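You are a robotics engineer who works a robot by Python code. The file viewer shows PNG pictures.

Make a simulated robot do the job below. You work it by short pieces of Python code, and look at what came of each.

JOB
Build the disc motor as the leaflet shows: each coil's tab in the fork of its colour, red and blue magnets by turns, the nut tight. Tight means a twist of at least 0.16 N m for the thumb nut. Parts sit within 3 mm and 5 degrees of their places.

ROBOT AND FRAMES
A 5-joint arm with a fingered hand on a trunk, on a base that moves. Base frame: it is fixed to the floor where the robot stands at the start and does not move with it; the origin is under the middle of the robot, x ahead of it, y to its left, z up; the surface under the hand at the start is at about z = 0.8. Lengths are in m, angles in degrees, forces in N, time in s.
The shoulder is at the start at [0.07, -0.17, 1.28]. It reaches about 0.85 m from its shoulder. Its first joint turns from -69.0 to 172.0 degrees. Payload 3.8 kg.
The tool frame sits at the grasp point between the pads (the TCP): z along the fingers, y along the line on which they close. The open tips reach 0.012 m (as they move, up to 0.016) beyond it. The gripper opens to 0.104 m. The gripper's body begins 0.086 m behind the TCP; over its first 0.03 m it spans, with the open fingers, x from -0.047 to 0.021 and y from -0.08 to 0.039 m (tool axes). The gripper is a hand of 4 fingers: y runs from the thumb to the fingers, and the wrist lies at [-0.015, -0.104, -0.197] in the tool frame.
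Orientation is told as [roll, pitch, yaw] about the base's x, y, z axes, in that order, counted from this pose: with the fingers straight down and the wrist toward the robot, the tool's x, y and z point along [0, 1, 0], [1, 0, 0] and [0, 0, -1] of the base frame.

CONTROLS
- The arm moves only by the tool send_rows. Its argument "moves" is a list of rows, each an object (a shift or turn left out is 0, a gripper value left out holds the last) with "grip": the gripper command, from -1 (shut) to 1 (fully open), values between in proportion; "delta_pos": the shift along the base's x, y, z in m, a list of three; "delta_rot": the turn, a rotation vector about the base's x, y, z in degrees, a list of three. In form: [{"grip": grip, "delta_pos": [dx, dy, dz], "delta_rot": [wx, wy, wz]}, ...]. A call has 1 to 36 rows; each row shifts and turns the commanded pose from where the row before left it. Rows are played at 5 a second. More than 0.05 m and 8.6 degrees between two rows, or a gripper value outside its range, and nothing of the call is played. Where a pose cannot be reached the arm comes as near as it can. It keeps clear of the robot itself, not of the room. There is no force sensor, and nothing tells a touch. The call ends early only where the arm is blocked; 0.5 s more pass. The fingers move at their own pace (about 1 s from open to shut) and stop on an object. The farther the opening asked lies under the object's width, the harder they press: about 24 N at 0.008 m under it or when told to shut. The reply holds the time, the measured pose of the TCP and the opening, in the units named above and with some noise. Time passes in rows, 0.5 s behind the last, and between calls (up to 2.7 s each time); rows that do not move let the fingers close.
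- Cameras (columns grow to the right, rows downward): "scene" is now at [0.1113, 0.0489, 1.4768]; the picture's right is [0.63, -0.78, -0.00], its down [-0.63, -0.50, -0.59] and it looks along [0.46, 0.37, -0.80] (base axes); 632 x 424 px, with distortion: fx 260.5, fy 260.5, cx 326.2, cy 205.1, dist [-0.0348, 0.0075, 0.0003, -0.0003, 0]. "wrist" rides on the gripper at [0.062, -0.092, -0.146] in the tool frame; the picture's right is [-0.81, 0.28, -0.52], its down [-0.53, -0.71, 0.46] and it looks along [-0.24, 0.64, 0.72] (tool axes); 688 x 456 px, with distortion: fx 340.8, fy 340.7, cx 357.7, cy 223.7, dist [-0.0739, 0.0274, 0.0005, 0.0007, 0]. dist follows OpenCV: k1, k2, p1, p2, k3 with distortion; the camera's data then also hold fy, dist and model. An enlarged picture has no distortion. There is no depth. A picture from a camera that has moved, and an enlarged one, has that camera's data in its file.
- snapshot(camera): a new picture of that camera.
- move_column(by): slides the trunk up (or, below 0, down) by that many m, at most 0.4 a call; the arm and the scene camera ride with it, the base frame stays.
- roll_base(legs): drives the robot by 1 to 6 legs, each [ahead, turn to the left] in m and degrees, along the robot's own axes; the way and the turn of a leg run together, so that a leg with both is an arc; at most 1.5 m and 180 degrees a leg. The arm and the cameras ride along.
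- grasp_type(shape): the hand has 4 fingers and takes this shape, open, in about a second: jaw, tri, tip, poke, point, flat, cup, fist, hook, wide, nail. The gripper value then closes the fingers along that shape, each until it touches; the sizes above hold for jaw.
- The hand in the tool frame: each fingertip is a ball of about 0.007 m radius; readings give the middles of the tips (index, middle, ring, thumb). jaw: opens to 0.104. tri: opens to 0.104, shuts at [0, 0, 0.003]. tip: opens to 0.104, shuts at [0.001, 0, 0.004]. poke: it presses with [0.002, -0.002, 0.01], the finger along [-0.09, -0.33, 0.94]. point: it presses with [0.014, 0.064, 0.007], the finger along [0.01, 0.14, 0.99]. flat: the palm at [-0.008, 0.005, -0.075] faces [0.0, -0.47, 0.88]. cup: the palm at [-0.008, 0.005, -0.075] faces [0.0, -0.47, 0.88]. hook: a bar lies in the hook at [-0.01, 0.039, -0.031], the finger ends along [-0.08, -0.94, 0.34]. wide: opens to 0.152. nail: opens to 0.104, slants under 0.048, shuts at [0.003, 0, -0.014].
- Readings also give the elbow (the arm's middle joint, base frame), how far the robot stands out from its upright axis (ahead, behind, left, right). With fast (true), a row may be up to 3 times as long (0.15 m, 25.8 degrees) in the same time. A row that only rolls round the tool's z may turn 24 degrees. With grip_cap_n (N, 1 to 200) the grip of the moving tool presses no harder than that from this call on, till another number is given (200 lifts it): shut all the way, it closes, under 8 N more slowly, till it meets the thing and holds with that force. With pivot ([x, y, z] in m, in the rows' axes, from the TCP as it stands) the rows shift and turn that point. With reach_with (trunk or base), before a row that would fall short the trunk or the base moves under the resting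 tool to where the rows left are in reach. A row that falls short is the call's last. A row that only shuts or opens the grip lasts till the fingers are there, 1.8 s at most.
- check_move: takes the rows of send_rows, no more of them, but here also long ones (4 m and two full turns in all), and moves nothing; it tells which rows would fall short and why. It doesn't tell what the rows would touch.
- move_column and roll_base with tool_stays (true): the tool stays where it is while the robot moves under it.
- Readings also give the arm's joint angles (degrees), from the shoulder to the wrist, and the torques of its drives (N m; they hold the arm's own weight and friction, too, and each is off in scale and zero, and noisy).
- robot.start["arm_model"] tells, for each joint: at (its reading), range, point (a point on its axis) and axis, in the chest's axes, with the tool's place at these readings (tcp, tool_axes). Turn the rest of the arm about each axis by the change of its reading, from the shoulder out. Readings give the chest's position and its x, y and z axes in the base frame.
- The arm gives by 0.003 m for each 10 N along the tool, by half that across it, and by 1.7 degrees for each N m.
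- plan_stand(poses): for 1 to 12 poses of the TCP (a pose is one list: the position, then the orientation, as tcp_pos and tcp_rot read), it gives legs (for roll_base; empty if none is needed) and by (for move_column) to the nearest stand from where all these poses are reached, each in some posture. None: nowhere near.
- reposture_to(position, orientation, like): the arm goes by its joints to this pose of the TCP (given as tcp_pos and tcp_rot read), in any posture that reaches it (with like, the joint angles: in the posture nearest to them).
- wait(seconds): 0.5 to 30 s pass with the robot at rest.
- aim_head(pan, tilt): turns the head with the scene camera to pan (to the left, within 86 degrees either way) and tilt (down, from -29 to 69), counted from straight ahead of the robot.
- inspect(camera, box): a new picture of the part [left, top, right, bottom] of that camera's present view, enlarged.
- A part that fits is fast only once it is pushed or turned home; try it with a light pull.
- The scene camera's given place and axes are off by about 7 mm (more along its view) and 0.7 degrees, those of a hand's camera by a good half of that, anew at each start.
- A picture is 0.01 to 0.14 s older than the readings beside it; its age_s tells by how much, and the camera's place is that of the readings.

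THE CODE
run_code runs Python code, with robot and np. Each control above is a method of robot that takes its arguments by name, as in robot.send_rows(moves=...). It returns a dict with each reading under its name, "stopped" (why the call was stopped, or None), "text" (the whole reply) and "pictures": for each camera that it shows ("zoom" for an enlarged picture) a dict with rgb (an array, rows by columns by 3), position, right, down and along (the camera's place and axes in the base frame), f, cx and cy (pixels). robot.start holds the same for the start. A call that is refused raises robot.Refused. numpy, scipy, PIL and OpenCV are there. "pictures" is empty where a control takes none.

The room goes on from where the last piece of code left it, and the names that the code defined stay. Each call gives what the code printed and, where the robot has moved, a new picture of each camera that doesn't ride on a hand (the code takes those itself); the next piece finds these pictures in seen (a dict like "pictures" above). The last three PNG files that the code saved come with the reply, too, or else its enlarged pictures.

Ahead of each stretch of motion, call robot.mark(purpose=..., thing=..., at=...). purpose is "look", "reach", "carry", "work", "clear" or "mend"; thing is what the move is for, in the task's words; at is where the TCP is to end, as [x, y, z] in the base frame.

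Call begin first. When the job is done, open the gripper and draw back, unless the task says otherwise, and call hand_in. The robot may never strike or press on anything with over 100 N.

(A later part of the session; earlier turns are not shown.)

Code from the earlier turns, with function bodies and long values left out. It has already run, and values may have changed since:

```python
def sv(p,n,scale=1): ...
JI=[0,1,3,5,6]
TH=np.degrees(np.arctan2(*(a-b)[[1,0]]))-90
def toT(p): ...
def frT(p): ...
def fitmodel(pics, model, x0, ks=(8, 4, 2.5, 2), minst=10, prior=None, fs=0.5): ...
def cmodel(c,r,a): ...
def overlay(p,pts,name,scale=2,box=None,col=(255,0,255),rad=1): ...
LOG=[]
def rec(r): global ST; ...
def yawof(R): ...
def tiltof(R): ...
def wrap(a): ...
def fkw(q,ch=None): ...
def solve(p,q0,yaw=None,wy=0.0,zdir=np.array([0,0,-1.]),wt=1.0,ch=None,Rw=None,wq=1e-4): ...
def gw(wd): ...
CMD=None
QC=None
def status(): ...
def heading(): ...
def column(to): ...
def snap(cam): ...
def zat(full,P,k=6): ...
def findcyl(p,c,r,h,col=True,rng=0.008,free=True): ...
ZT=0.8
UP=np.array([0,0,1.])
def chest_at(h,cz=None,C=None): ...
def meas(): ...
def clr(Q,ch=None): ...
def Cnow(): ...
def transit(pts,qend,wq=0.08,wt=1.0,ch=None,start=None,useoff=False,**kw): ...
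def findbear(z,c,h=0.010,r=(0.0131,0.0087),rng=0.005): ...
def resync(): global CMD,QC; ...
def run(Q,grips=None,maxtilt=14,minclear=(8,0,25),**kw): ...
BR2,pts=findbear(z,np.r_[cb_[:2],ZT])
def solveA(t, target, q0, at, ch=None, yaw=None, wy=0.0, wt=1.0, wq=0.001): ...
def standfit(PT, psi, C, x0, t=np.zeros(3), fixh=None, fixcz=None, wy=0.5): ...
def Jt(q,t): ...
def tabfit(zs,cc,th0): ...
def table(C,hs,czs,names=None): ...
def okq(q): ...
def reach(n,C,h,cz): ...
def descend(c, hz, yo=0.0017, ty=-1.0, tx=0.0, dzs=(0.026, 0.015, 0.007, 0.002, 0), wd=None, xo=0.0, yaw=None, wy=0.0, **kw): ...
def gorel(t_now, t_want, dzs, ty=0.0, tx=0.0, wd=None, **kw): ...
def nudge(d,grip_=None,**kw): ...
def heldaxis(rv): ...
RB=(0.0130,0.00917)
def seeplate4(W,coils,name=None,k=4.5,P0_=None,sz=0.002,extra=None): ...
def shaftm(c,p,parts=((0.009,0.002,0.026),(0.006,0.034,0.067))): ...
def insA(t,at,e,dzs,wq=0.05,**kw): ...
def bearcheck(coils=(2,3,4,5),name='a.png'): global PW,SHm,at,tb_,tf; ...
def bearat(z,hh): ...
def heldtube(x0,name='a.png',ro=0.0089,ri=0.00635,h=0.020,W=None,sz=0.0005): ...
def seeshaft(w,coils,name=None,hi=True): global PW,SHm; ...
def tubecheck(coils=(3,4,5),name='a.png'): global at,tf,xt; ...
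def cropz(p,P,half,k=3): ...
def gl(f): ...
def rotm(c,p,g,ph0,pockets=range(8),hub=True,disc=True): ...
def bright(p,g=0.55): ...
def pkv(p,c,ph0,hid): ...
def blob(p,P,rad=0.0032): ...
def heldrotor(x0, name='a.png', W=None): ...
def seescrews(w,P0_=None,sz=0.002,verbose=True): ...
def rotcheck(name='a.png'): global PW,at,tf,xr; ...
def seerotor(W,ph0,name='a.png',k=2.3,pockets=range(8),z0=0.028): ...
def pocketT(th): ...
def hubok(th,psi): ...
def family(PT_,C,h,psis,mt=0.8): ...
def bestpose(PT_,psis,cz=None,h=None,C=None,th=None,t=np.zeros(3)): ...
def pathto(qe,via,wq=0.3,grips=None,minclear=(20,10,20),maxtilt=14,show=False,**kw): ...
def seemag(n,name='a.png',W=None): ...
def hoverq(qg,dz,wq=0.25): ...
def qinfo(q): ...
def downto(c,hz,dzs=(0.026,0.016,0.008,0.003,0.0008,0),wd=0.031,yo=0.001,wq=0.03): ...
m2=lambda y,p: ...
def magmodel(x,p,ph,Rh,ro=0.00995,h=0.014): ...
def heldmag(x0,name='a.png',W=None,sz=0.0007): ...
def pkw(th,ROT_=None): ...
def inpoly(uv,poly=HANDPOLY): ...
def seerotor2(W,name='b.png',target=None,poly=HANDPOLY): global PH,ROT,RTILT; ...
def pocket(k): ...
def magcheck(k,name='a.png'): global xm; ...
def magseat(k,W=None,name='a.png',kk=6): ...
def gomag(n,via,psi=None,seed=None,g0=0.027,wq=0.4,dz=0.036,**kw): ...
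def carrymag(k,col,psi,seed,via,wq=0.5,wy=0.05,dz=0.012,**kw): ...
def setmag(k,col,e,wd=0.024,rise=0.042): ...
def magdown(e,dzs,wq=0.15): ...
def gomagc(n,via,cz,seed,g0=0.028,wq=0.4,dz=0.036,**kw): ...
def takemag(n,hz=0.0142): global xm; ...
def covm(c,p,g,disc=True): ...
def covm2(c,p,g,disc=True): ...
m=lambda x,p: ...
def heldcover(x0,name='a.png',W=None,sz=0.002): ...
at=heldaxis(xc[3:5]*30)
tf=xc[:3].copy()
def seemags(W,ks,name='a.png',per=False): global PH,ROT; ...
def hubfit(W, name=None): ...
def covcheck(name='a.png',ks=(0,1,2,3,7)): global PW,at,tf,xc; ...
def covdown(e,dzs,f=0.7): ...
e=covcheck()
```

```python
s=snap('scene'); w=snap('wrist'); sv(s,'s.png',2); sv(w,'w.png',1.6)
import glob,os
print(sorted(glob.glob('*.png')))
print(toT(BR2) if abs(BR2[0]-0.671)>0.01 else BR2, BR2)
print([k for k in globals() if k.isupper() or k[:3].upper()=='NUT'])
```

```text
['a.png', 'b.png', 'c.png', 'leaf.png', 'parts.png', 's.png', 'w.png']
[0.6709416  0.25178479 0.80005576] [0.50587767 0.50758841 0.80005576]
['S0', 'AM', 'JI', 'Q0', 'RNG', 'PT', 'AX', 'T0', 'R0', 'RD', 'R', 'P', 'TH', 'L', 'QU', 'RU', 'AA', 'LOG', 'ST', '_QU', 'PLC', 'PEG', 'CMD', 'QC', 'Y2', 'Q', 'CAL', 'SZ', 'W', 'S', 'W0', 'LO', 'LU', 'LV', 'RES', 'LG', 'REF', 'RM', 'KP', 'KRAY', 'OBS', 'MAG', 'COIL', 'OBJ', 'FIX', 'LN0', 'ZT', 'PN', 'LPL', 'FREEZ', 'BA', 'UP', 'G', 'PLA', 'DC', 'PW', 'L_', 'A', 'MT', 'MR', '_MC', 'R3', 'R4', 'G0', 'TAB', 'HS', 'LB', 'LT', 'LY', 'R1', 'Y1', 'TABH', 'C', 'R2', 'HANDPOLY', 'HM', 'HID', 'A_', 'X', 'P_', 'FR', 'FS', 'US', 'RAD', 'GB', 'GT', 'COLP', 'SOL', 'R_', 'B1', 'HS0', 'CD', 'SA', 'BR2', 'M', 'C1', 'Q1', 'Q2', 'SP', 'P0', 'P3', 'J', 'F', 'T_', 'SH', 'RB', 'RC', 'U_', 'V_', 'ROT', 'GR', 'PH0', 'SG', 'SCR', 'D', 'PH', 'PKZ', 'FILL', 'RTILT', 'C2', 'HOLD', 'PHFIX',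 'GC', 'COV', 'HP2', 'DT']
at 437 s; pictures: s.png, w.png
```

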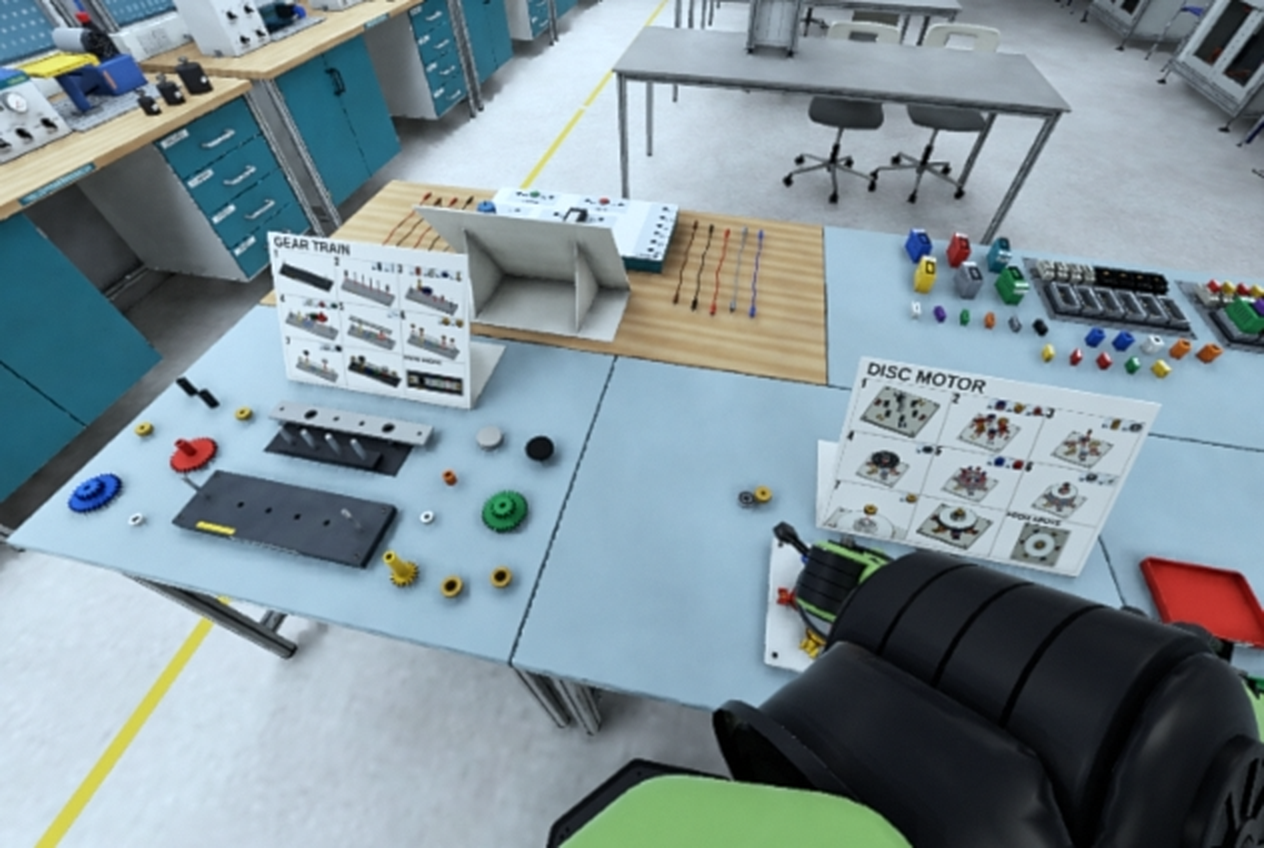

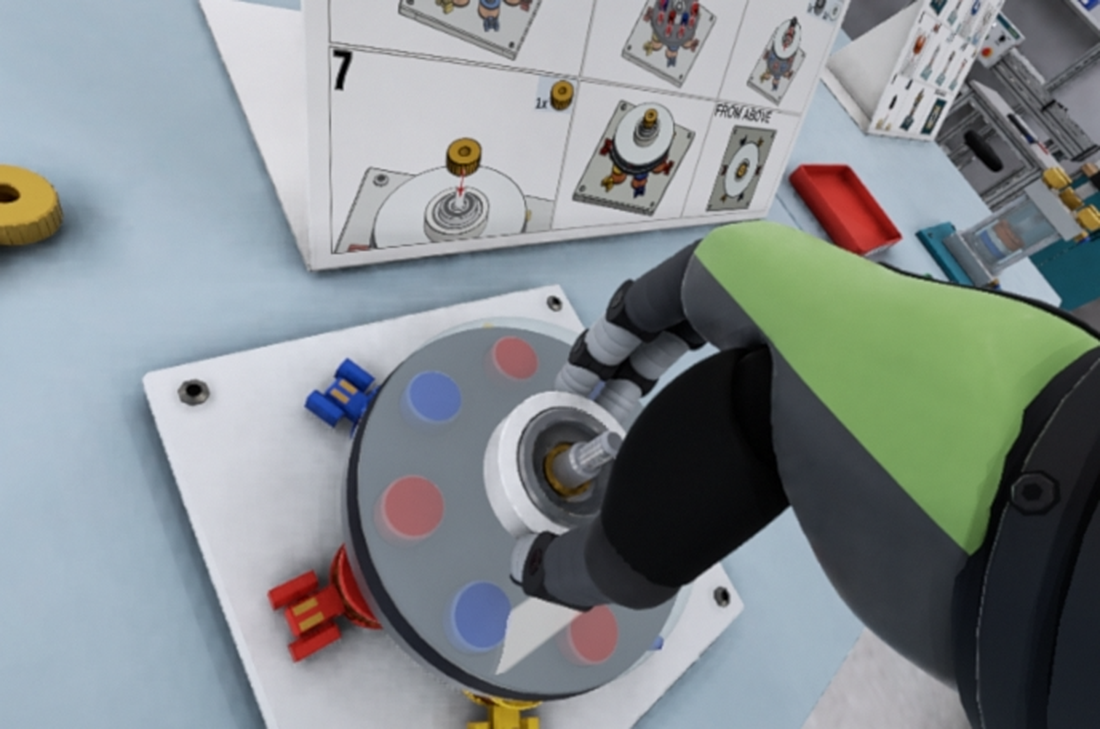

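```python
z=robot.inspect(camera='wrist',box=[190,20,380,170])['pictures']['zoom']; sv(z,'a.png',1.5)
z=robot.inspect(camera='wrist',box=[340,0,540,145])['pictures']['zoom']; sv(z,'b.png',1.5)
z=robot.inspect(camera='wrist',box=[0,85,114,161])['pictures']['zoom']; sv(z,'c.png',1.3)
```

```text
at 437 s; pictures: a.png, b.png, c.png
```

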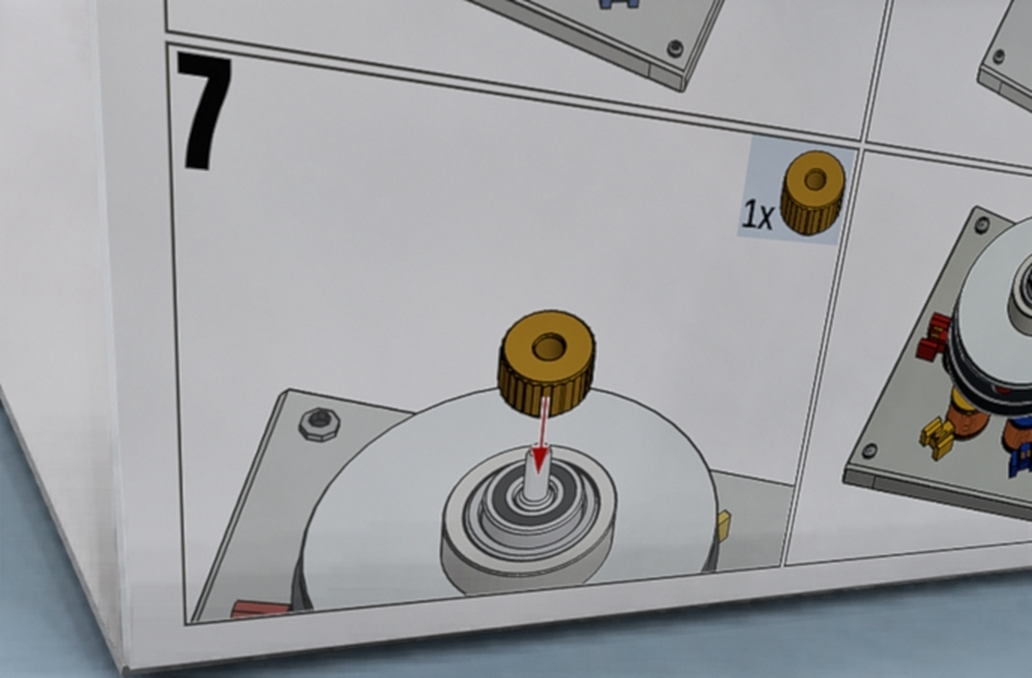

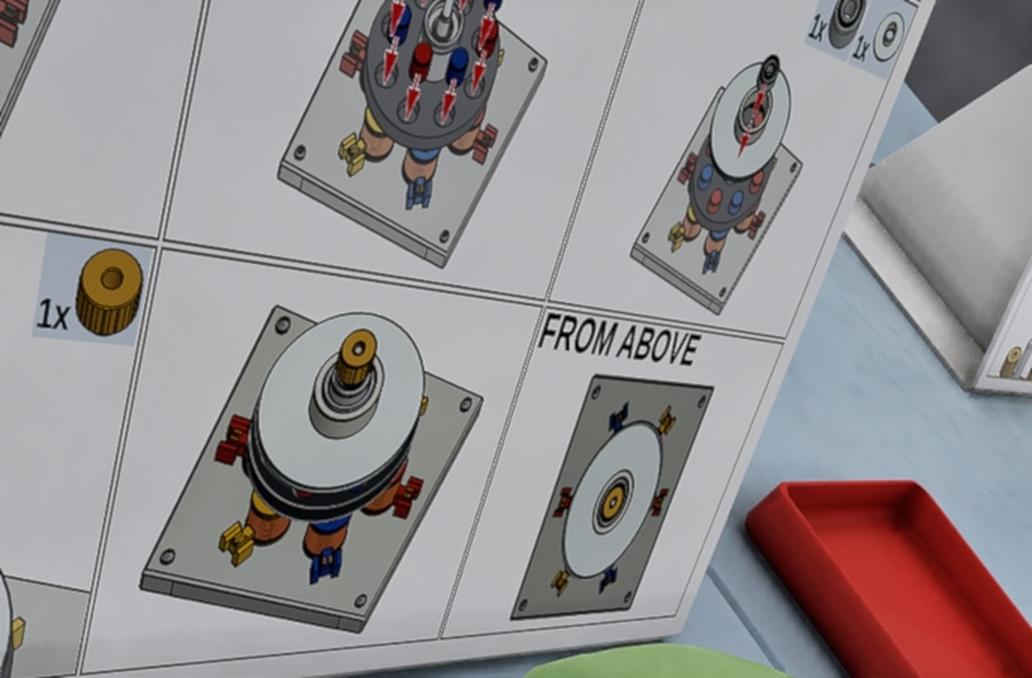

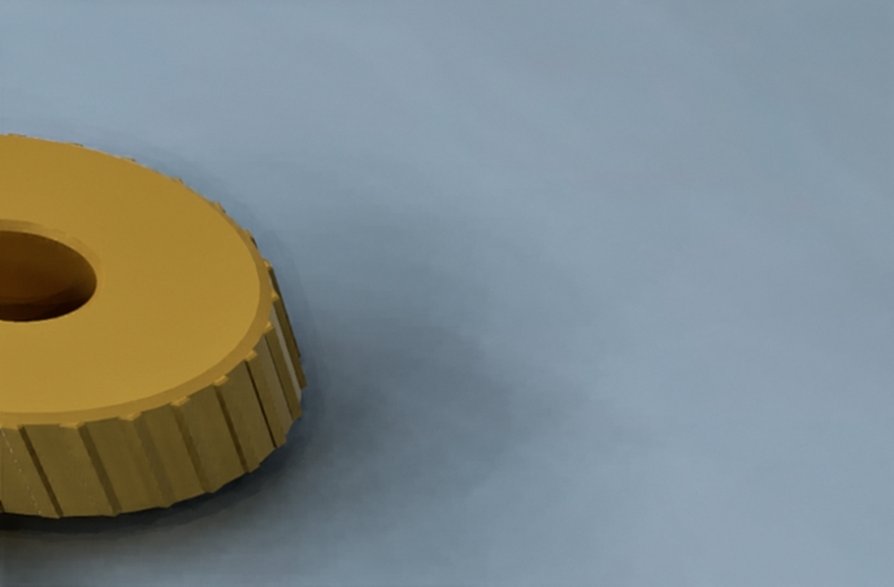

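```python
for l in LOG:
    if l.get('shape')=='nail' or 'nail' in str(l.get('shape')):
        print(l['clock'],l['tcp_pos'],l['gripper_width'],l['fingertips'],l['chest position'][2],np.array(l['joint angles'])[JI])
C_=Cnow(); h_=heading(); print(C_,h_)
for name,P__ in [('bear',np.array([0.671,0.252,ZT-0.007])),('nut',np.array([0.686,0.225,ZT+0.0135])),('shaft b',np.array([0.5048,0.102,0.8138+0.064-0.007])),('shaft n',np.array([0.5048,0.102,0.8138+0.070+0.0135]))]:
    print(name); x=np.r_[h_,140,-20,35,100,-80,110]
    for psi in (-65,-55,-45,-35,-25,-15,-5,5,15,25,35,45):
        x2,e,tl,dy=standfit(P__,psi,C_,x,fixh=h_)
        print('  ',psi,x2[1:].round(1),'e %.2f tilt %.2f dy %.1f'%(e,tl,dy))
        if e<0.3 and tl<1: x=x2
```

```text
237.7 [0.2537, 0.4358, 0.8306] 0.09 [[0.0007, 0.0585, 0.0019], [-0.0093, -0.0035, -0.0437], [-0.0253, -0.0071, -0.0561], [-0.0002, -0.0591, 0.0012]] 1.4192 [-22.9  12.4 103.8 -45.   19.2]
239.5 [0.2537, 0.4358, 0.8305] 0.041 [[0.0023, 0.0264, -0.0138], [-0.0079, -0.0047, -0.0479], [-0.0253, -0.0071, -0.0561], [0.0013, -0.0289, -0.0139]] 1.4192 [-22.9  12.4 103.8 -45.   19.2]
241.0 [0.2569, 0.437, 0.7934] 0.043 [[0.0005, 0.0276, -0.0143], [-0.0089, -0.0034, -0.0472], [-0.0247, -0.0071, -0.0551], [0.0011, -0.0287, -0.0148]] 1.4192 [-20.8  11.4  94.6 -37.9  18.1]
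241.6 [0.256, 0.4356, 0.7938] 0.0432 [[0.0005, 0.0276, -0.0143], [-0.0089, -0.0034, -0.0472], [-0.0247, -0.0071, -0.0551], [0.0011, -0.0287, -0.0148]] 1.4192 [-21.   11.3  94.6 -37.4  17.6]
243.1 [0.2558, 0.4354, 0.7934] 0.0275 [[0.0016, 0.02, -0.0148], [-0.0093, -0.0035, -0.0536], [-0.0253, -0.0067, -0.0601], [0.0022, -0.0226, -0.015]] 1.4192 [-21.   11.3  94.5 -37.3  17.6]
244.5 [0.2549, 0.4372, 0.8213] 0.0264 [[0.002, 0.0195, -0.0133], [-0.0081, -0.0032, -0.0574], [-0.0252, -0.0051, -0.0639], [0.0022, -0.0226, -0.015]] 1.4192 [-22.6  12.2 101.5 -42.9  19. ]
246.9 [0.4185, 0.3037, 0.9083] 0.0263 [[0.002, 0.0195, -0.0133], [-0.0081, -0.0032, -0.0574], [-0.0252, -0.0051, -0.0639], [0.0022, -0.0226, -0.015]] 1.4191 [-53.2  69.5 100.7  -6.4  64.5]
248.5 [0.4214, 0.3033, 0.8824] 0.0267 [[0.0026, 0.0197, -0.0137], [-0.0081, -0.0032, -0.0574], [-0.0252, -0.0051, -0.0639], [0.0022, -0.0231, -0.0148]] 1.4215 [-45.7  56.  101.9 -22.8  66.9]
250.5 [0.42, 0.3016, 0.8659] 0.0263 [[0.0027, 0.0194, -0.0135], [-0.0081, -0.0032, -0.0574], [-0.0252, -0.0051, -0.0639], [0.0022, -0.0231, -0.0148]] 1.4215 [-39.8  47.8 102.2 -37.3  71.7]
251.8 [0.4203, 0.3014, 0.8659] 0.0421 [[0.0011, 0.0279, -0.013], [-0.0088, -0.0042, -0.0476], [-0.025, -0.007, -0.0561], [0.0012, -0.0294, -0.0154]] 1.4215 [-39.9  47.9 102.2 -37.2  71.7]
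253.4 [0.4216, 0.3021, 0.9151] 0.0421 [[0.0011, 0.0279, -0.013], [-0.0088, -0.0042, -0.0476], [-0.025, -0.007, -0.0561], [0.0012, -0.0294, -0.0154]] 1.4215 [-48.2  62.3 112.5 -43.7  87.5]
256.1 [0.5354, 0.5656, 0.8603] 0.0421 [[0.0011, 0.0279, -0.013], [-0.0088, -0.0042, -0.0476], [-0.025, -0.007, -0.0561], [0.0012, -0.0294, -0.0154]] 1.4215 [ 24.1  25.   48.6 -45.2  40.1]
[0.06369869 0.27233091] 46.597697079587576
bear
   -65 [ 123.7    7.4   33.7   95.2 -112.   102.7] e 0.00 tilt 2.81 dy 1.7
   -55 [ 121.3    5.4   36.1  101.7 -112.    95.7] e 0.00 tilt 0.99 dy 1.0
   -45 [ 121.9    2.1   37.   103.8 -106.5   90. ] e 0.00 tilt 0.00 dy 0.0
   -35 [124.9  -2.4  36.8 102.3 -95.4  84.7] e 0.00 tilt 0.00 dy 0.0
   -25 [128.1  -6.   36.4  99.4 -83.6  78.7] e 0.00 tilt 0.00 dy 0.0
   -15 [131.7  -8.4  35.3  94.2 -70.7  71.7] e 0.00 tilt 0.00 dy 0.0
   -5 [136.5  -8.6  32.7  84.9 -55.6  62.7] e 0.00 tilt 0.00 dy 0.0
   5 [144.5  -2.9  27.3  62.5 -33.1  49.5] e 0.00 tilt 0.00 dy -0.0
   15 [147.5   0.9  25.2  50.5 -21.5  41.3] e 0.00 tilt 1.91 dy -3.6
   25 [147.5   0.2  25.3  50.4 -18.4  36.7] e 0.00 tilt 4.31 dy -8.7
   35 [147.5  -0.3  25.2  50.2 -15.6  32.4] e 0.00 tilt 6.66 dy -14.2
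   45 [147.5  -0.7  25.2  50.  -13.1  28.2] e 0.01 tilt 8.96 dy -20.0
nut
   -65 [ 126.     7.2   36.2   91.8 -110.5  103.2] e 0.00 tilt 0.00 dy 0.0
   -55 [ 127.4    3.2   36.7   93.6 -103.1   97.4] e 0.00 tilt 0.00 dy -0.0
   -45 [129.4  -0.7  37.   93.9 -94.3  91.7] e 0.00 tilt 0.00 dy 0.0
   -35 [131.7  -4.1  37.   92.7 -84.4  85.7] e 0.00 tilt 0.00 dy 0.0
   -25 [134.3  -6.7  36.5  89.6 -73.2  79.2] e 0.00 tilt 0.00 dy 0.0
   -15 [137.7  -7.9  35.1  83.6 -60.5  71.4] e 0.00 tilt 0.00 dy 0.0
   -5 [142.7  -6.   32.   71.3 -44.3  61.1] e 0.00 tilt 0.00 dy 0.0
   5 [147.5  -1.3  28.6  55.5 -28.2  50.4] e 0.00 tilt 1.01 dy -1.6
   15 [147.5  -2.3  28.8  55.5 -24.2  45.6] e 0.00 tilt 3.39 dy -5.9
   25 [147.5  -3.   28.8  55.3 -20.6  41. ] e 0.00 tilt 5.73 dy -10.7
   35 [147.5  -3.6  28.9  55.  -17.4  36.7] e 0.01 tilt 8.03 dy -15.9
   45 [147.5  -4.1  28.9  54.7 -14.4  32.6] e 0.01 tilt 10.29 dy -21.5
shaft b
   -65 [143.2 -32.7  35.3 106.7 -92.4 126.2] e 0.00 tilt 0.00 dy 0.0
   -55 [140.7 -38.4  40.1 113.7 -90.  123.1] e 0.00 tilt 0.00 dy -0.0
   -45 [138.5 -44.5  46.  119.2 -86.  121.5] e 0.00 tilt 0.00 dy 0.0
   -35 [136.2 -52.1  54.7 124.2 -81.1 123.5] e 0.00 tilt 0.00 dy 0.0
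   -25 [133.7 -63.   69.9 128.9 -76.4 133.8] e 0.00 tilt 0.51 dy -1.0
   -15 [134.7 -63.   69.7 126.7 -71.8 128. ] e 0.00 tilt 3.09 dy -5.4
   -5 [136.  -63.   69.4 123.8 -65.3 121.1] e 0.01 tilt 5.86 dy -8.5
   5 [147.5 -47.   44.   96.6 -31.9  76.1] e 0.01 tilt 7.59 dy 3.2
   15 [147.5 -48.4  45.2  94.3 -22.3  68.2] e 0.01 tilt 5.97 dy 4.4
   25 [147.5 -49.1  45.9  91.7 -13.6  60.8] e 0.00 tilt 3.75 dy 4.1
   35 [147.5 -49.5  46.1  89.5  -6.7  54.2] e 0.00 tilt 1.30 dy 1.9
   45 [146.1 -52.2  49.8  90.4  -1.7  51. ] e 0.00 tilt 0.00 dy -0.0
shaft n
   -65 [145.9 -32.7  35.3 106.7 -92.4 126.2] e 0.00 tilt 0.00 dy 0.0
   -55 [143.3 -38.4  40.1 113.7 -90.  123.1] e 0.00 tilt 0.00 dy 0.0
   -45 [141.1 -44.5  46.  119.2 -86.  121.5] e 0.00 tilt 0.00 dy 0.0
   -35 [138.9 -52.1  54.7 124.2 -81.1 123.5] e 0.00 tilt 0.00 dy -0.0
   -25 [136.4 -63.   69.9 128.9 -76.4 133.8] e 0.00 tilt 0.51 dy -1.0
   -15 [137.4 -63.   69.7 126.7 -71.8 128. ] e 0.00 tilt 3.09 dy -5.4
   -5 [138.7 -63.   69.4 123.8 -65.3 121.1] e 0.01 tilt 5.86 dy -8.5
   5 [147.5 -50.8  49.1 103.2 -38.1  83.6] e 0.01 tilt 8.27 dy 0.6
   15 [147.5 -52.7  51.3 101.1 -28.3  76. ] e 0.01 tilt 7.68 dy 2.6
   25 [147.5 -54.   52.9  98.2 -17.9  68. ] e 0.01 tilt 6.18 dy 4.4
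   35 [147.5 -54.6  53.5  95.1  -8.5  60.3] e 0.01 tilt 3.84 dy 4.5
   45 [147.5 -54.7  53.5  92.7  -1.7  53.6] e 0.00 tilt 1.28 dy 2.0
at 437 s; pictures: none, as the robot has not moved
```

```python
def yawcurve(PT_,ch,q0,psis,wy=3.0):
    out=[];q=np.array(q0,float)
    for psi in psis:
        q=solve(frT(PT_),q,yaw=psi+TH,wy=wy,ch=ch); p,R=fkw(q,ch); out.append(np.r_[psi,q,tiltof(R),wrap(yawof(R)-TH-psi),np.linalg.norm(p-frT(PT_))*1e3])
    return np.array(out)
PN_=np.array([0.5048,0.102,0.900])
psis=np.arange(-110,71,10.)
for name,Cs,h in [('now',Cnow(),46.6),('back5',Cnow()-0.05*np.array([np.cos(np.radians(46.6)),np.sin(np.radians(46.6))]),46.6),('back9',np.array([0,0.2]),46.6),('back14',Cnow()-0.14*np.array([np.cos(np.radians(46.6)),np.sin(np.radians(46.6))]),46.6)]:
    for cz in (1.36,1.39,1.42,1.45,1.48):
        ch=chest_at(h,cz,Cs); o=yawcurve(PN_,ch,[-20,30,90,-100,130],psis)
        print(name,cz,' '.join('%4.1f'%v for v in o[:,6]))
```

```text
now 1.36 25.6 25.6 19.4 13.6  9.5  7.6  5.9  3.9  1.3  3.8  9.6 15.1 20.4 25.5 30.2 34.6 38.5 42.1 45.4
now 1.39 24.0 20.2 14.1  9.3  6.9  4.9  3.0  1.1  1.0  3.7  7.0 11.0 15.3 19.5 23.5 27.2 30.7 34.0 37.1
now 1.42 21.0 14.9  9.9  6.9  4.4  2.3  0.4  1.4  3.1  5.0  7.1  9.3 11.5 13.6 15.7 17.9 20.3 22.9 25.8
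now 1.45 16.0 11.1  7.6  4.6  2.0  0.1  2.0  3.6  5.0  6.3  7.5  8.5  9.3  9.8  9.7  8.8  6.6  2.7  2.4
now 1.48 13.2  9.1  5.5  2.4  0.2  2.4  4.2  5.6  6.7  7.6  8.1  8.3  8.1  7.3  5.8  3.3  0.4  5.2 10.9
back5 1.36 28.7 26.7 20.1 13.7  8.2  6.1  5.2  4.4  3.5  1.8  1.4  6.4 11.7 16.9 21.7 26.3 30.5 34.4 38.0
back5 1.39 26.1 20.4 13.9  8.0  5.0  3.6  2.5  1.7  0.8  0.3  2.0  4.4  7.4 10.7 14.2 17.6 20.8 24.0 27.1
back5 1.42 20.5 14.0  8.1  4.7  2.7  1.2  0.1  0.8  1.6  2.3  3.2  4.2  5.3  6.4  7.3  7.8  7.3  4.8  0.3
back5 1.45 14.2  8.6  5.2  2.6  0.6  1.1  2.3  3.1  3.7  4.1  4.4  4.5  4.4  4.1  3.2  1.6  1.2  5.2 10.3
back5 1.48 10.4  6.6  3.3  0.6  1.5  3.2  4.4  5.2  5.6  5.7  5.5  5.0  4.1  2.7  0.6  2.3  6.2 11.1 16.8
back9 1.36 31.0 27.0 20.3 13.6  7.1  3.4  3.1  3.2  3.3  3.3  2.8  0.8  3.1  7.9 12.6 17.2 21.6 25.8 29.7
back9 1.39 26.6 20.0 13.4  6.7  2.2  1.3  0.8  0.7  0.8  0.9  0.8  0.3  0.8  2.5  4.4  6.4  8.1  7.9  3.4
back9 1.42 19.4 12.7  6.1  1.8  0.2  0.8  1.4  1.6  1.6  1.3  1.0  0.7  0.5  0.4  0.0  0.9  2.8  5.9 10.3
back9 1.45 11.7  5.6  2.3  0.0  1.7  2.9  3.5  3.8  3.7  3.3  2.7  1.8  0.8  0.6  2.3  4.7  8.1 12.3 17.5
back9 1.48  7.2  3.6  0.6  1.8  3.6  4.8  5.5  5.8  5.6  5.1  4.1  2.9  1.2  1.0  3.7  7.1 11.4 16.4 22.2
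back14 1.36 32.5 26.2 19.5 12.6  5.6  1.1  1.3  1.9  2.7  3.8  4.6  4.9  3.9  1.3  2.4  6.5 10.7 14.7 18.7
back14 1.39 25.1 18.6 11.9  4.8  0.2  0.7  0.8  0.3  0.4  1.4  2.4  3.3  3.8  3.8  3.7  3.8  4.9  7.4 11.2
back14 1.42 17.0 10.2  3.2  0.6  1.9  2.6  2.8  2.5  1.8  0.8  0.4  1.7  3.0  4.3  5.9  7.9 10.6 14.4 19.1
back14 1.45  7.5  2.4  0.2  2.2  3.6  4.4  4.7  4.5  3.8  2.8  1.5  0.2  2.1  4.3  6.9 10.0 13.8 18.5 23.8
back14 1.48  4.3  0.9  1.8  3.9  5.3  6.2  6.5  6.4  5.7  4.6  3.1  1.1  1.2  4.0  7.4 11.3 15.9 21.1 27.0
at 437 s; pictures: none, as the robot has not moved
```

```python
for Cs in (np.array([0.0,0.205]),):
  for name,P__ in [('bear',np.array([0.671,0.252,ZT-0.007])),('nut',np.array([0.686,0.225,ZT+0.0135])),('shaft b',np.array([0.5048,0.102,0.8138+0.064-0.007]))]:
    print(name); x=np.r_[h_,135,10,35,60,-50,60] if name!='shaft b' else np.r_[h_,140,-20,35,100,-80,110]
    for psi in (-65,-55,-45,-35,-25,-15,-5,5,15,25,35,45):
        x2,e,tl,dy=standfit(P__,psi,Cs,x,fixh=h_)
        print('  ',psi,x2[1:].round(1),'e %.2f tilt %.2f dy %.1f'%(e,tl,dy))
        if e<0.3 and tl<1: x=x2
```

```text
bear
   -65 [ 117.4   25.    31.9   85.1 -112.    91.7] e 0.01 tilt 8.78 dy 6.6
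   -55 [ 115.    23.8   33.5   91.1 -112.    83. ] e 0.01 tilt 6.50 dy 6.5
   -45 [ 115.    21.5   34.2   94.  -108.6   76.5] e 0.01 tilt 4.33 dy 4.9
   -35 [ 115.    19.3   34.9   96.5 -105.2   70.6] e 0.00 tilt 1.96 dy 2.6
   -25 [116.8  15.9  34.8  96.9 -99.   65.9] e 0.00 tilt 0.00 dy 0.0
   -15 [124.9   9.9  32.3  88.6 -80.3  61.1] e 0.00 tilt 0.00 dy -0.0
   -5 [132.6   8.2  29.2  75.9 -61.1  53.4] e 0.00 tilt 0.00 dy 0.0
   5 [142.4  14.5  24.3  47.2 -33.6  41.4] e 0.00 tilt 0.00 dy 0.0
   15 [146.5  31.9  21.8   6.   -6.   28.7] e 0.00 tilt 1.64 dy -3.8
   25 [146.7  29.5  21.7   9.9  -6.   25.1] e 0.00 tilt 4.06 dy -9.7
   35 [146.8  27.5  21.6  13.1  -5.9  21.5] e 0.01 tilt 6.44 dy -15.7
   45 [146.8  25.8  21.5  15.9  -5.7  18. ] e 0.01 tilt 8.77 dy -21.9
nut
   -65 [ 118.5   25.2   34.9   83.8 -112.    91. ] e 0.01 tilt 6.16 dy 5.3
   -55 [ 116.1   23.9   36.6   89.8 -112.    82.9] e 0.00 tilt 3.81 dy 4.5
   -45 [ 115.    22.7   37.6   93.2 -110.7   76.6] e 0.00 tilt 1.57 dy 1.9
   -35 [ 118.4   17.8   37.1   92.9 -102.1   72.6] e 0.00 tilt 0.00 dy 0.0
   -25 [125.8  11.7  34.8  86.4 -85.1  68.3] e 0.00 tilt 0.00 dy -0.0
   -15 [132.2   9.   32.4  77.5 -68.4  61.6] e 0.00 tilt 0.00 dy 0.0
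   -5 [139.5  10.5  28.9  61.3 -48.4  52.2] e 0.00 tilt 0.00 dy 0.0
   5 [147.5  24.9  24.4  20.8 -16.9  37.7] e 0.00 tilt 0.43 dy -0.9
   15 [147.5  23.3  24.4  22.9 -15.5  33.6] e 0.00 tilt 2.89 dy -6.3
   25 [147.5  22.1  24.4  24.3 -13.9  29.6] e 0.00 tilt 5.30 dy -12.0
   35 [147.5  21.2  24.3  25.3 -12.3  25.7] e 0.01 tilt 7.66 dy -17.9
   45 [147.5  20.4  24.3  26.  -10.7  21.9] e 0.01 tilt 9.97 dy -24.0
shaft b
   -65 [ 139.3  -16.9   34.   104.8 -103.7  117.2] e 0.00 tilt 0.00 dy -0.0
   -55 [138.1 -20.9  36.8 109.7 -99.7 111.8] e 0.00 tilt 0.00 dy 0.0
   -45 [137.6 -25.1  39.5 112.8 -94.  106.9] e 0.00 tilt 0.00 dy -0.0
   -35 [137.4 -29.2  42.3 114.7 -86.9 102.5] e 0.00 tilt 0.00 dy 0.0
   -25 [137.5 -33.4  45.4 115.6 -78.9  98.6] e 0.00 tilt 0.00 dy 0.0
   -15 [137.5 -37.5  49.1 115.8 -70.3  95.3] e 0.00 tilt 0.00 dy 0.0
   -5 [137.2 -42.1  54.1 116.1 -61.7  93.5] e 0.00 tilt 0.00 dy 0.0
   5 [136.3 -48.   62.2 116.9 -53.6  95.1] e 0.00 tilt 0.49 dy -0.3
   15 [144.5 -37.8  44.3  98.9 -35.4  67.3] e 0.00 tilt 0.22 dy 0.2
   25 [140.1 -46.6  57.3 106.1 -31.3  73.9] e 0.00 tilt 0.00 dy 0.0
   35 [139.3 -50.   62.7 105.1 -22.9  71.8] e 0.00 tilt 0.00 dy 0.0
   45 [138.7 -52.6  67.5 103.3 -14.3  68.7] e 0.00 tilt 0.00 dy -0.0
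at 437 s; pictures: none, as the robot has not moved
```

```python
robot.mark(purpose='clear',thing='cover',at=(meas()[0]+UP*0.05).tolist())
at_=CMD[1].T@(-UP); Q=[];q=QC
for dz in (0.002,0.004,0.006,0.008):
    q=solveA(np.zeros(3),CMD[0]+UP*dz,q,at_,yaw=yawof(CMD[1]),wy=0.1); Q.append(q)
run(Q,[gw(0.052),gw(0.064),gw(0.066),gw(0.066)],minclear=(5,-30,-20))
column(1.445); status()
w=snap('wrist'); sv(w,'w.png',1.6); PW=seescrews(w); z=zat(w,PW+UP*0.06,3); sv(z,'a.png',1.5)
```

```text
t=438.2 T [0.5069 0.102  0.8825] yaw -50.0 tilt 1.08 err mm [ 0.6  -2.51 -2.07] deg [ 0.14  0.18 -0.47] w 0.0684 q [-42.5  44.  118.4 -88.5 124. ] cz 1.3987 tq [-1.61  7.95  3.54 -0.25  0.07] stopped None
cz [-0.0534, 0.2754, 1.4462] None t 439.3
t=439.3 T [0.5064 0.1025 0.9278] yaw -50.0 tilt 1.12 err mm [-0.54 -1.5   0.34] deg [ 0.13 -0.04 -0.03] w 0.0684 q [-42.3  43.8 118.  -88.3 123.7] cz 1.4462 tq [-2.01  8.38  4.01 -0.35  0.11] stopped None
screws [(np.int64(1), np.int64(1)), (np.int64(1), np.int64(-1)), (np.int64(-1), np.int64(-1))] [0.5055 0.1026 0.8147] [-0.1   0.01  0.16  0.15 -0.03 -0.15]
at 439 s; pictures: scene, w.png, a.png
```

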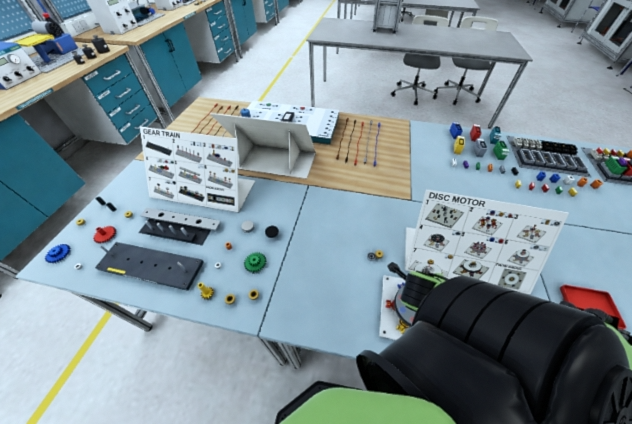

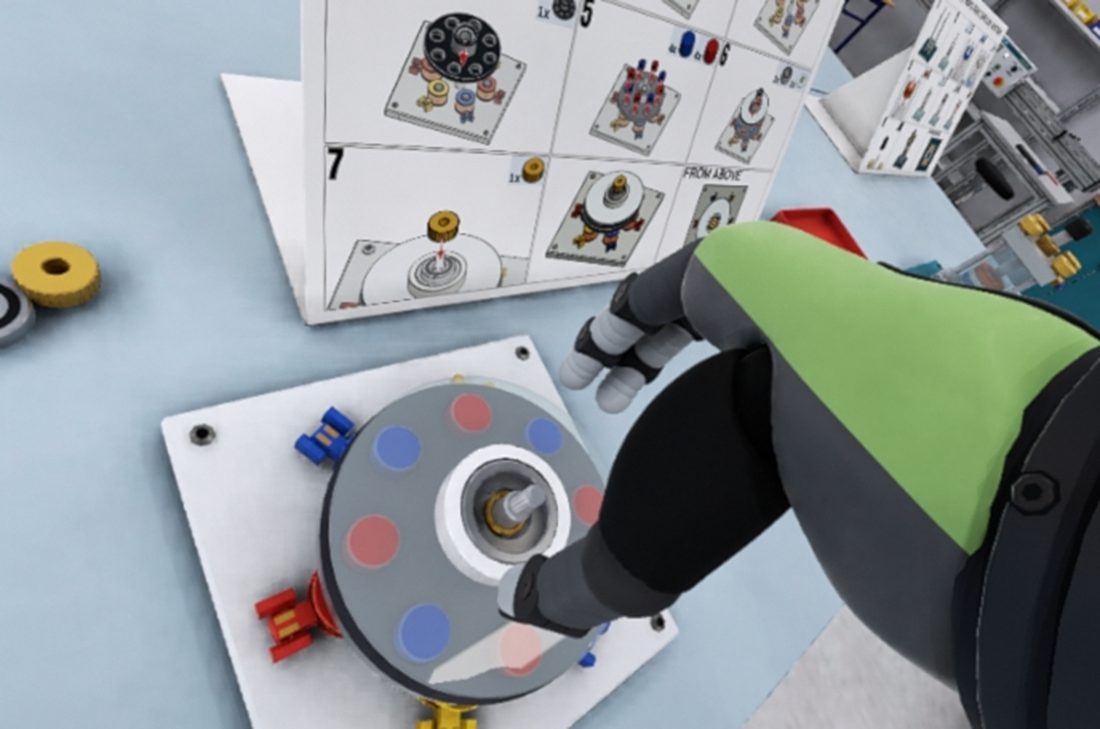

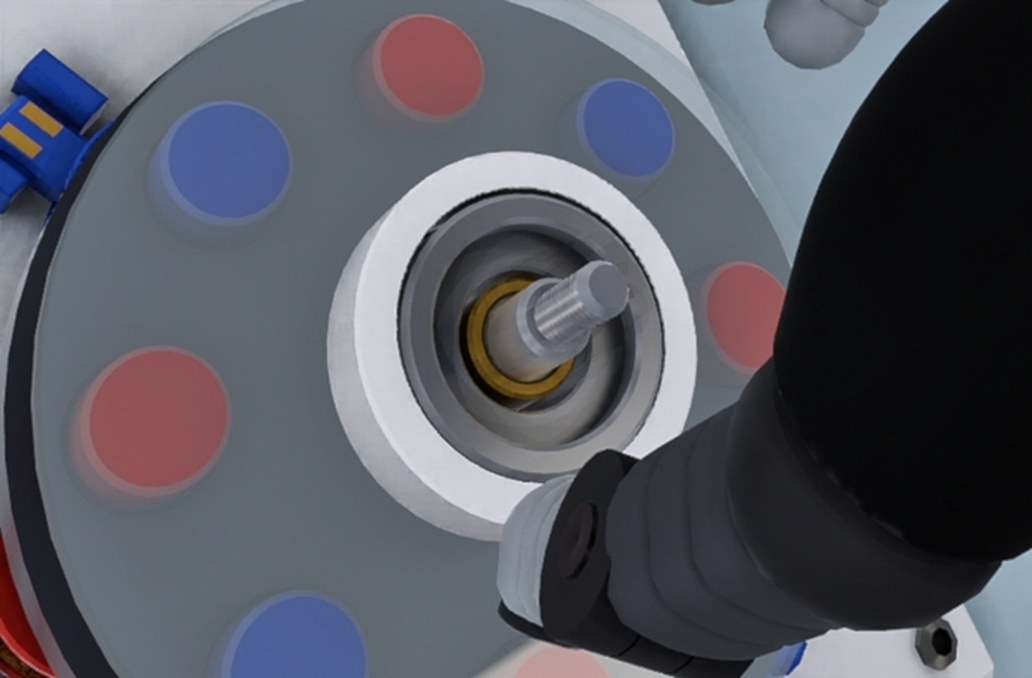

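```python
z=zat(w,PW+UP*0.066,6); sv(z,'a.png',1.6)
A=np.arange(0,360,4.)
def fitcirc(z,c,r,A,freez=True):
    m=lambda x,p: cmodel([c[0],c[1],x[0]],x[1],A)
    x,info=fitmodel(z,m,[c[2],r],ks=(6,3,2)); return x,info,m(x,z)[0]
Av=np.arange(-60,150,3.)+TH
pts=[]
for nm,zz,r in [('ring top outer',0.0645,0.0268),('ring inner',0.0645,0.0213),('recess lip',0.0645,0.0175),('shaft tip',0.0865,0.0034)]:
    x,info,P_=fitcirc(z,PW+UP*zz,r,Av if r>0.01 else A); print(nm,((x[0]-PW[2])*1e3).round(2),(x[1]*1e3).round(2),info); pts.append(P_)
overlay(z,np.vstack(pts),'b.png',1.6)
```

```text
ring top outer 63.52 27.12 {'med': 0.51, 'n': 51, 'inl': 0.84}
ring inner 63.8 21.21 {'med': 0.53, 'n': 70, 'inl': 0.8}
recess lip 68.07 18.16 {'med': 1.04, 'n': 43, 'inl': 0.49}
shaft tip 86.7 2.94 {'med': 1.32, 'n': 60, 'inl': 0.47}
at 439 s; pictures: a.png, b.png
```

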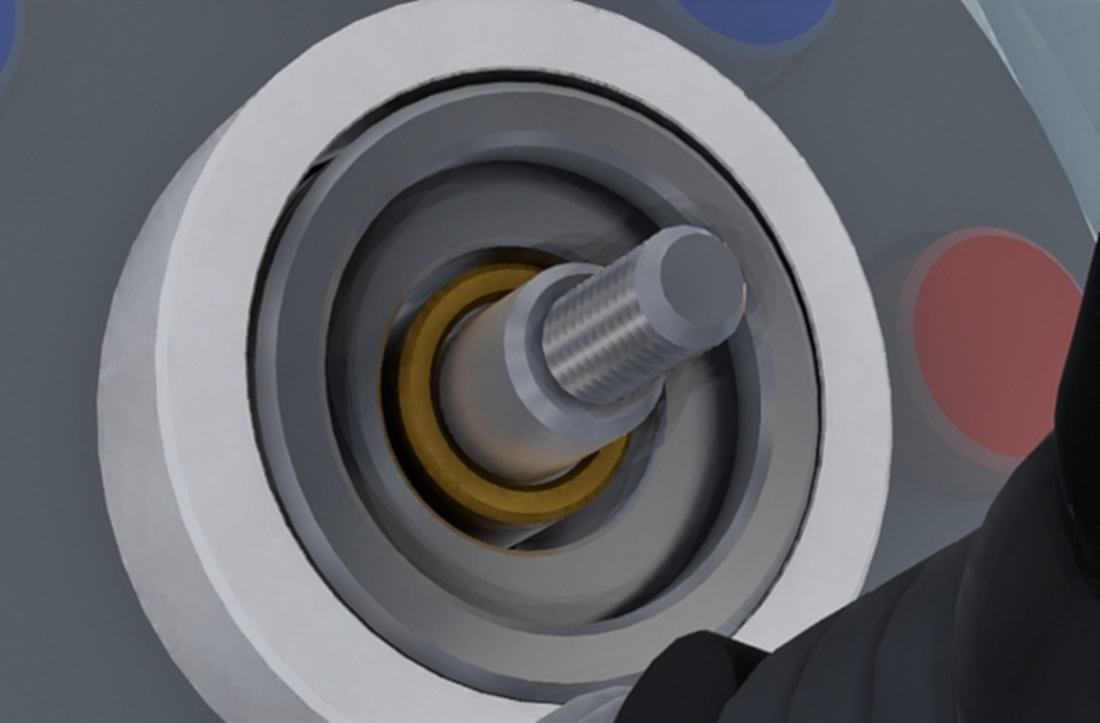

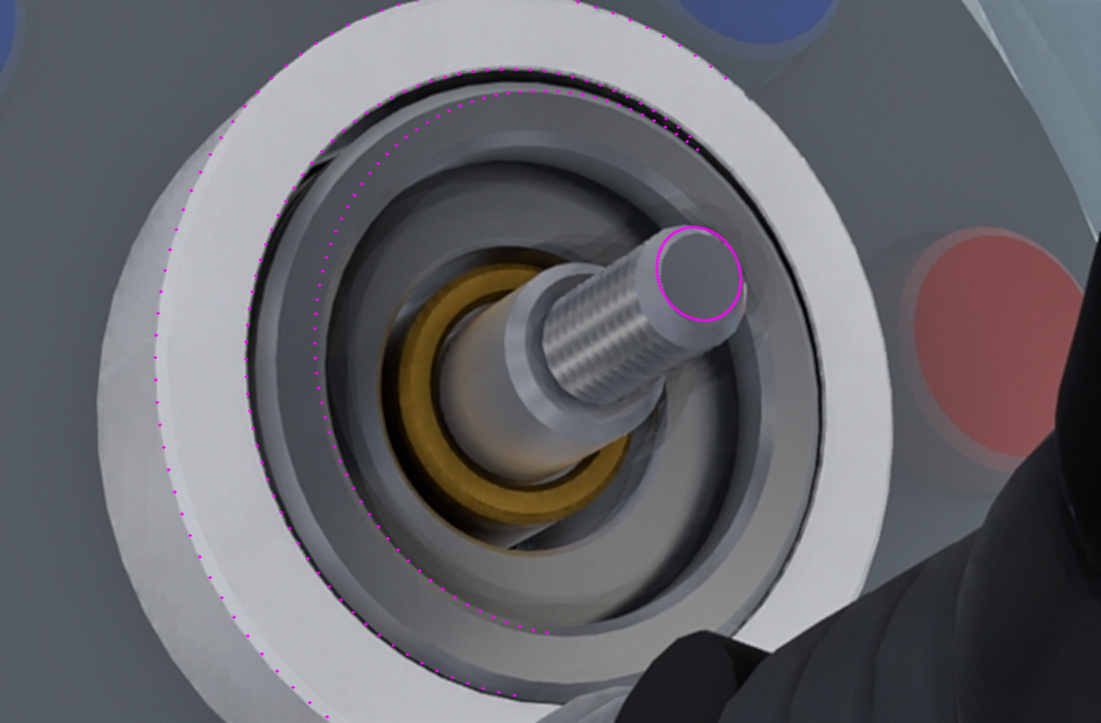

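```python
zn=zat(w,frT(np.array([0.686,0.225,ZT+0.007])),6); NUT,rn,hn,info=findcyl(zn,frT(np.array([0.686,0.225,ZT])),0.015,0.014); print('nut',toT(NUT).round(4),rn,hn,{k:v for k,v in info.items() if k!='pts'}); overlay(zn,info['pts'],'c.png',1.2)
tn=np.array([0.0018,-0.0012,0.0]); qg=solveA(np.array([0.0018,-0.0012,-0.0165]),BR2+UP*0.010,[-3,27,62,-33,50],[0,0,1]); print(qinfo(qg))
qh=hoverq(qg,0.042,wq=0.1); print(qinfo(qh))
Q=transit([frT(np.array([0.585,0.175,0.925]))],qh,wq=0.3)
for q in Q: print(qinfo(q),clr([q]))
```

```text
nut [0.6848 0.2241 0.8001] 0.01407754655820294 0.013830730937913321 {'med': 0.33, 'n': 36, 'inl': 0.75}
[ -3.2  27.4  62.4 -32.9  49.7] [0.672 0.25  0.794] yaw 5 tilt 0.0
[ -7.3  30.4  75.4 -43.8  55.7] [0.672 0.25  0.836] yaw 1 tilt 0.3
[-41.5  43.8 117.7 -87.9 121.1] [0.511 0.108 0.927] yaw -48 tilt 0.2 [139.  26. 143.]
[-39.7  43.8 116.7 -86.4 117.1] [0.523 0.118 0.927] yaw -44 tilt 0.3 [128.  29. 143.]
[-36.7  43.9 115.  -83.2 110.2] [0.542 0.136 0.926] yaw -38 tilt 0.7 [110.  45. 143.]
[-33.4  43.8 112.6 -78.4 101.5] [0.565 0.157 0.925] yaw -30 tilt 0.9 [ 90.  66. 142.]
[-29.6  42.5 108.6 -72.5  92.4] [0.587 0.176 0.917] yaw -22 tilt 1.0 [ 73.  88. 134.]
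[-25.3  40.2 102.8 -65.8  83.2] [0.607 0.194 0.902] yaw -15 tilt 1.1 [ 54. 105. 119.]
[-20.8  37.3  96.  -59.1  74.6] [0.625 0.21  0.884] yaw -9 tilt 0.9 [ 44. 114. 100.]
[-15.8  34.5  88.5 -53.1  66.8] [0.644 0.226 0.865] yaw -5 tilt 0.6 [ 52. 127.  81.]
[-11.1  32.1  81.5 -48.1  60.6] [0.66  0.239 0.848] yaw -1 tilt 0.2 [ 68. 137.  65.]
[ -8.2  30.8  77.  -45.2  57.2] [0.669 0.247 0.839] yaw 0 tilt 0.1 [ 73. 141.  55.]
[ -7.3  30.4  75.4 -43.8  55.7] [0.672 0.25  0.836] yaw 1 tilt 0.3 [ 74. 142.  52.]
at 439 s; pictures: c.png
```

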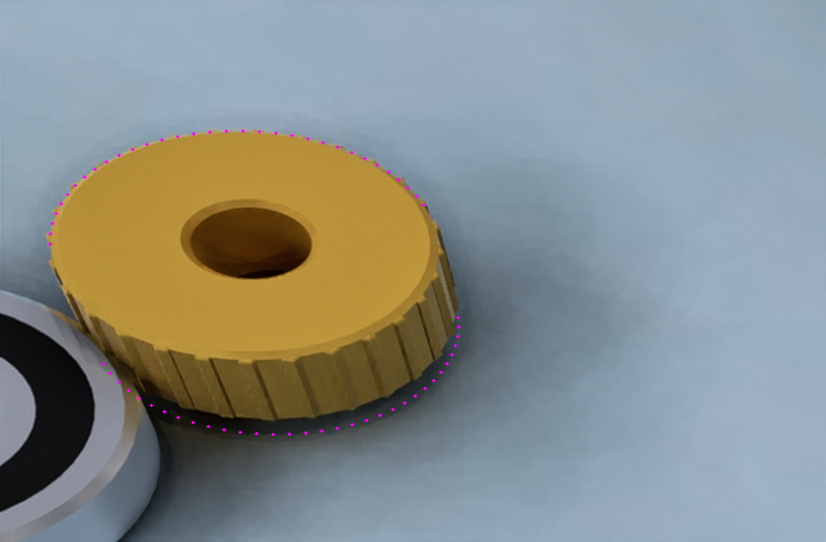

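```python
robot.mark(purpose='reach',thing='second bearing',at=fkw(qg)[0].tolist())
r=rec(robot.grasp_type(shape='nail')); print(r['gripper_width'],r['fingertips']); resync()
Q=pathto(qh,[[0.585,0.175,0.925]],wq=0.3,grips=(0.09,0.043),minclear=(20,10,20))
w=snap('wrist'); sv(w,'w.png',1.6); z=zat(w,BR2+UP*0.008,5); b_,P_=findbear(z,BR2,r=RB); overlay(z,P_,'a.png',1.5); print(ST['fingertips'])
zn=zat(w,NUT+UP*0.007,6); sv(zn,'b.png',1.6)
```

```text
0.1 [[-0.0001, 0.0537, 0.0037], [-0.0087, -0.0041, -0.0451], [-0.025, -0.0069, -0.055], [-0.0001, -0.0591, 0.0025]]
rows 11 clear [44. 25. 52.] max tilt 1.1
t=443.1 T [0.6694 0.2486 0.8351] yaw 1.8 tilt 0.39 err mm [-2.76 -1.44 -0.57] deg [ 0.11 -0.09  0.39] w 0.0429 q [ -7.6  30.4  75.6 -43.5  55.5] cz 1.4462 tq [ 4.31 10.23  4.25  0.54  0.14] stopped None
bearing [0.6704 0.2508 0.8001] [13.04  9.18] {'med': 0.05, 'n': 120, 'inl': 1.0}
[[0.0004, 0.0294, -0.0136], [-0.009, -0.0032, -0.0467], [-0.025, -0.0069, -0.055], [0.0005, -0.0293, -0.0152]]
at 443 s; pictures: scene, w.png, a.png, b.png
```

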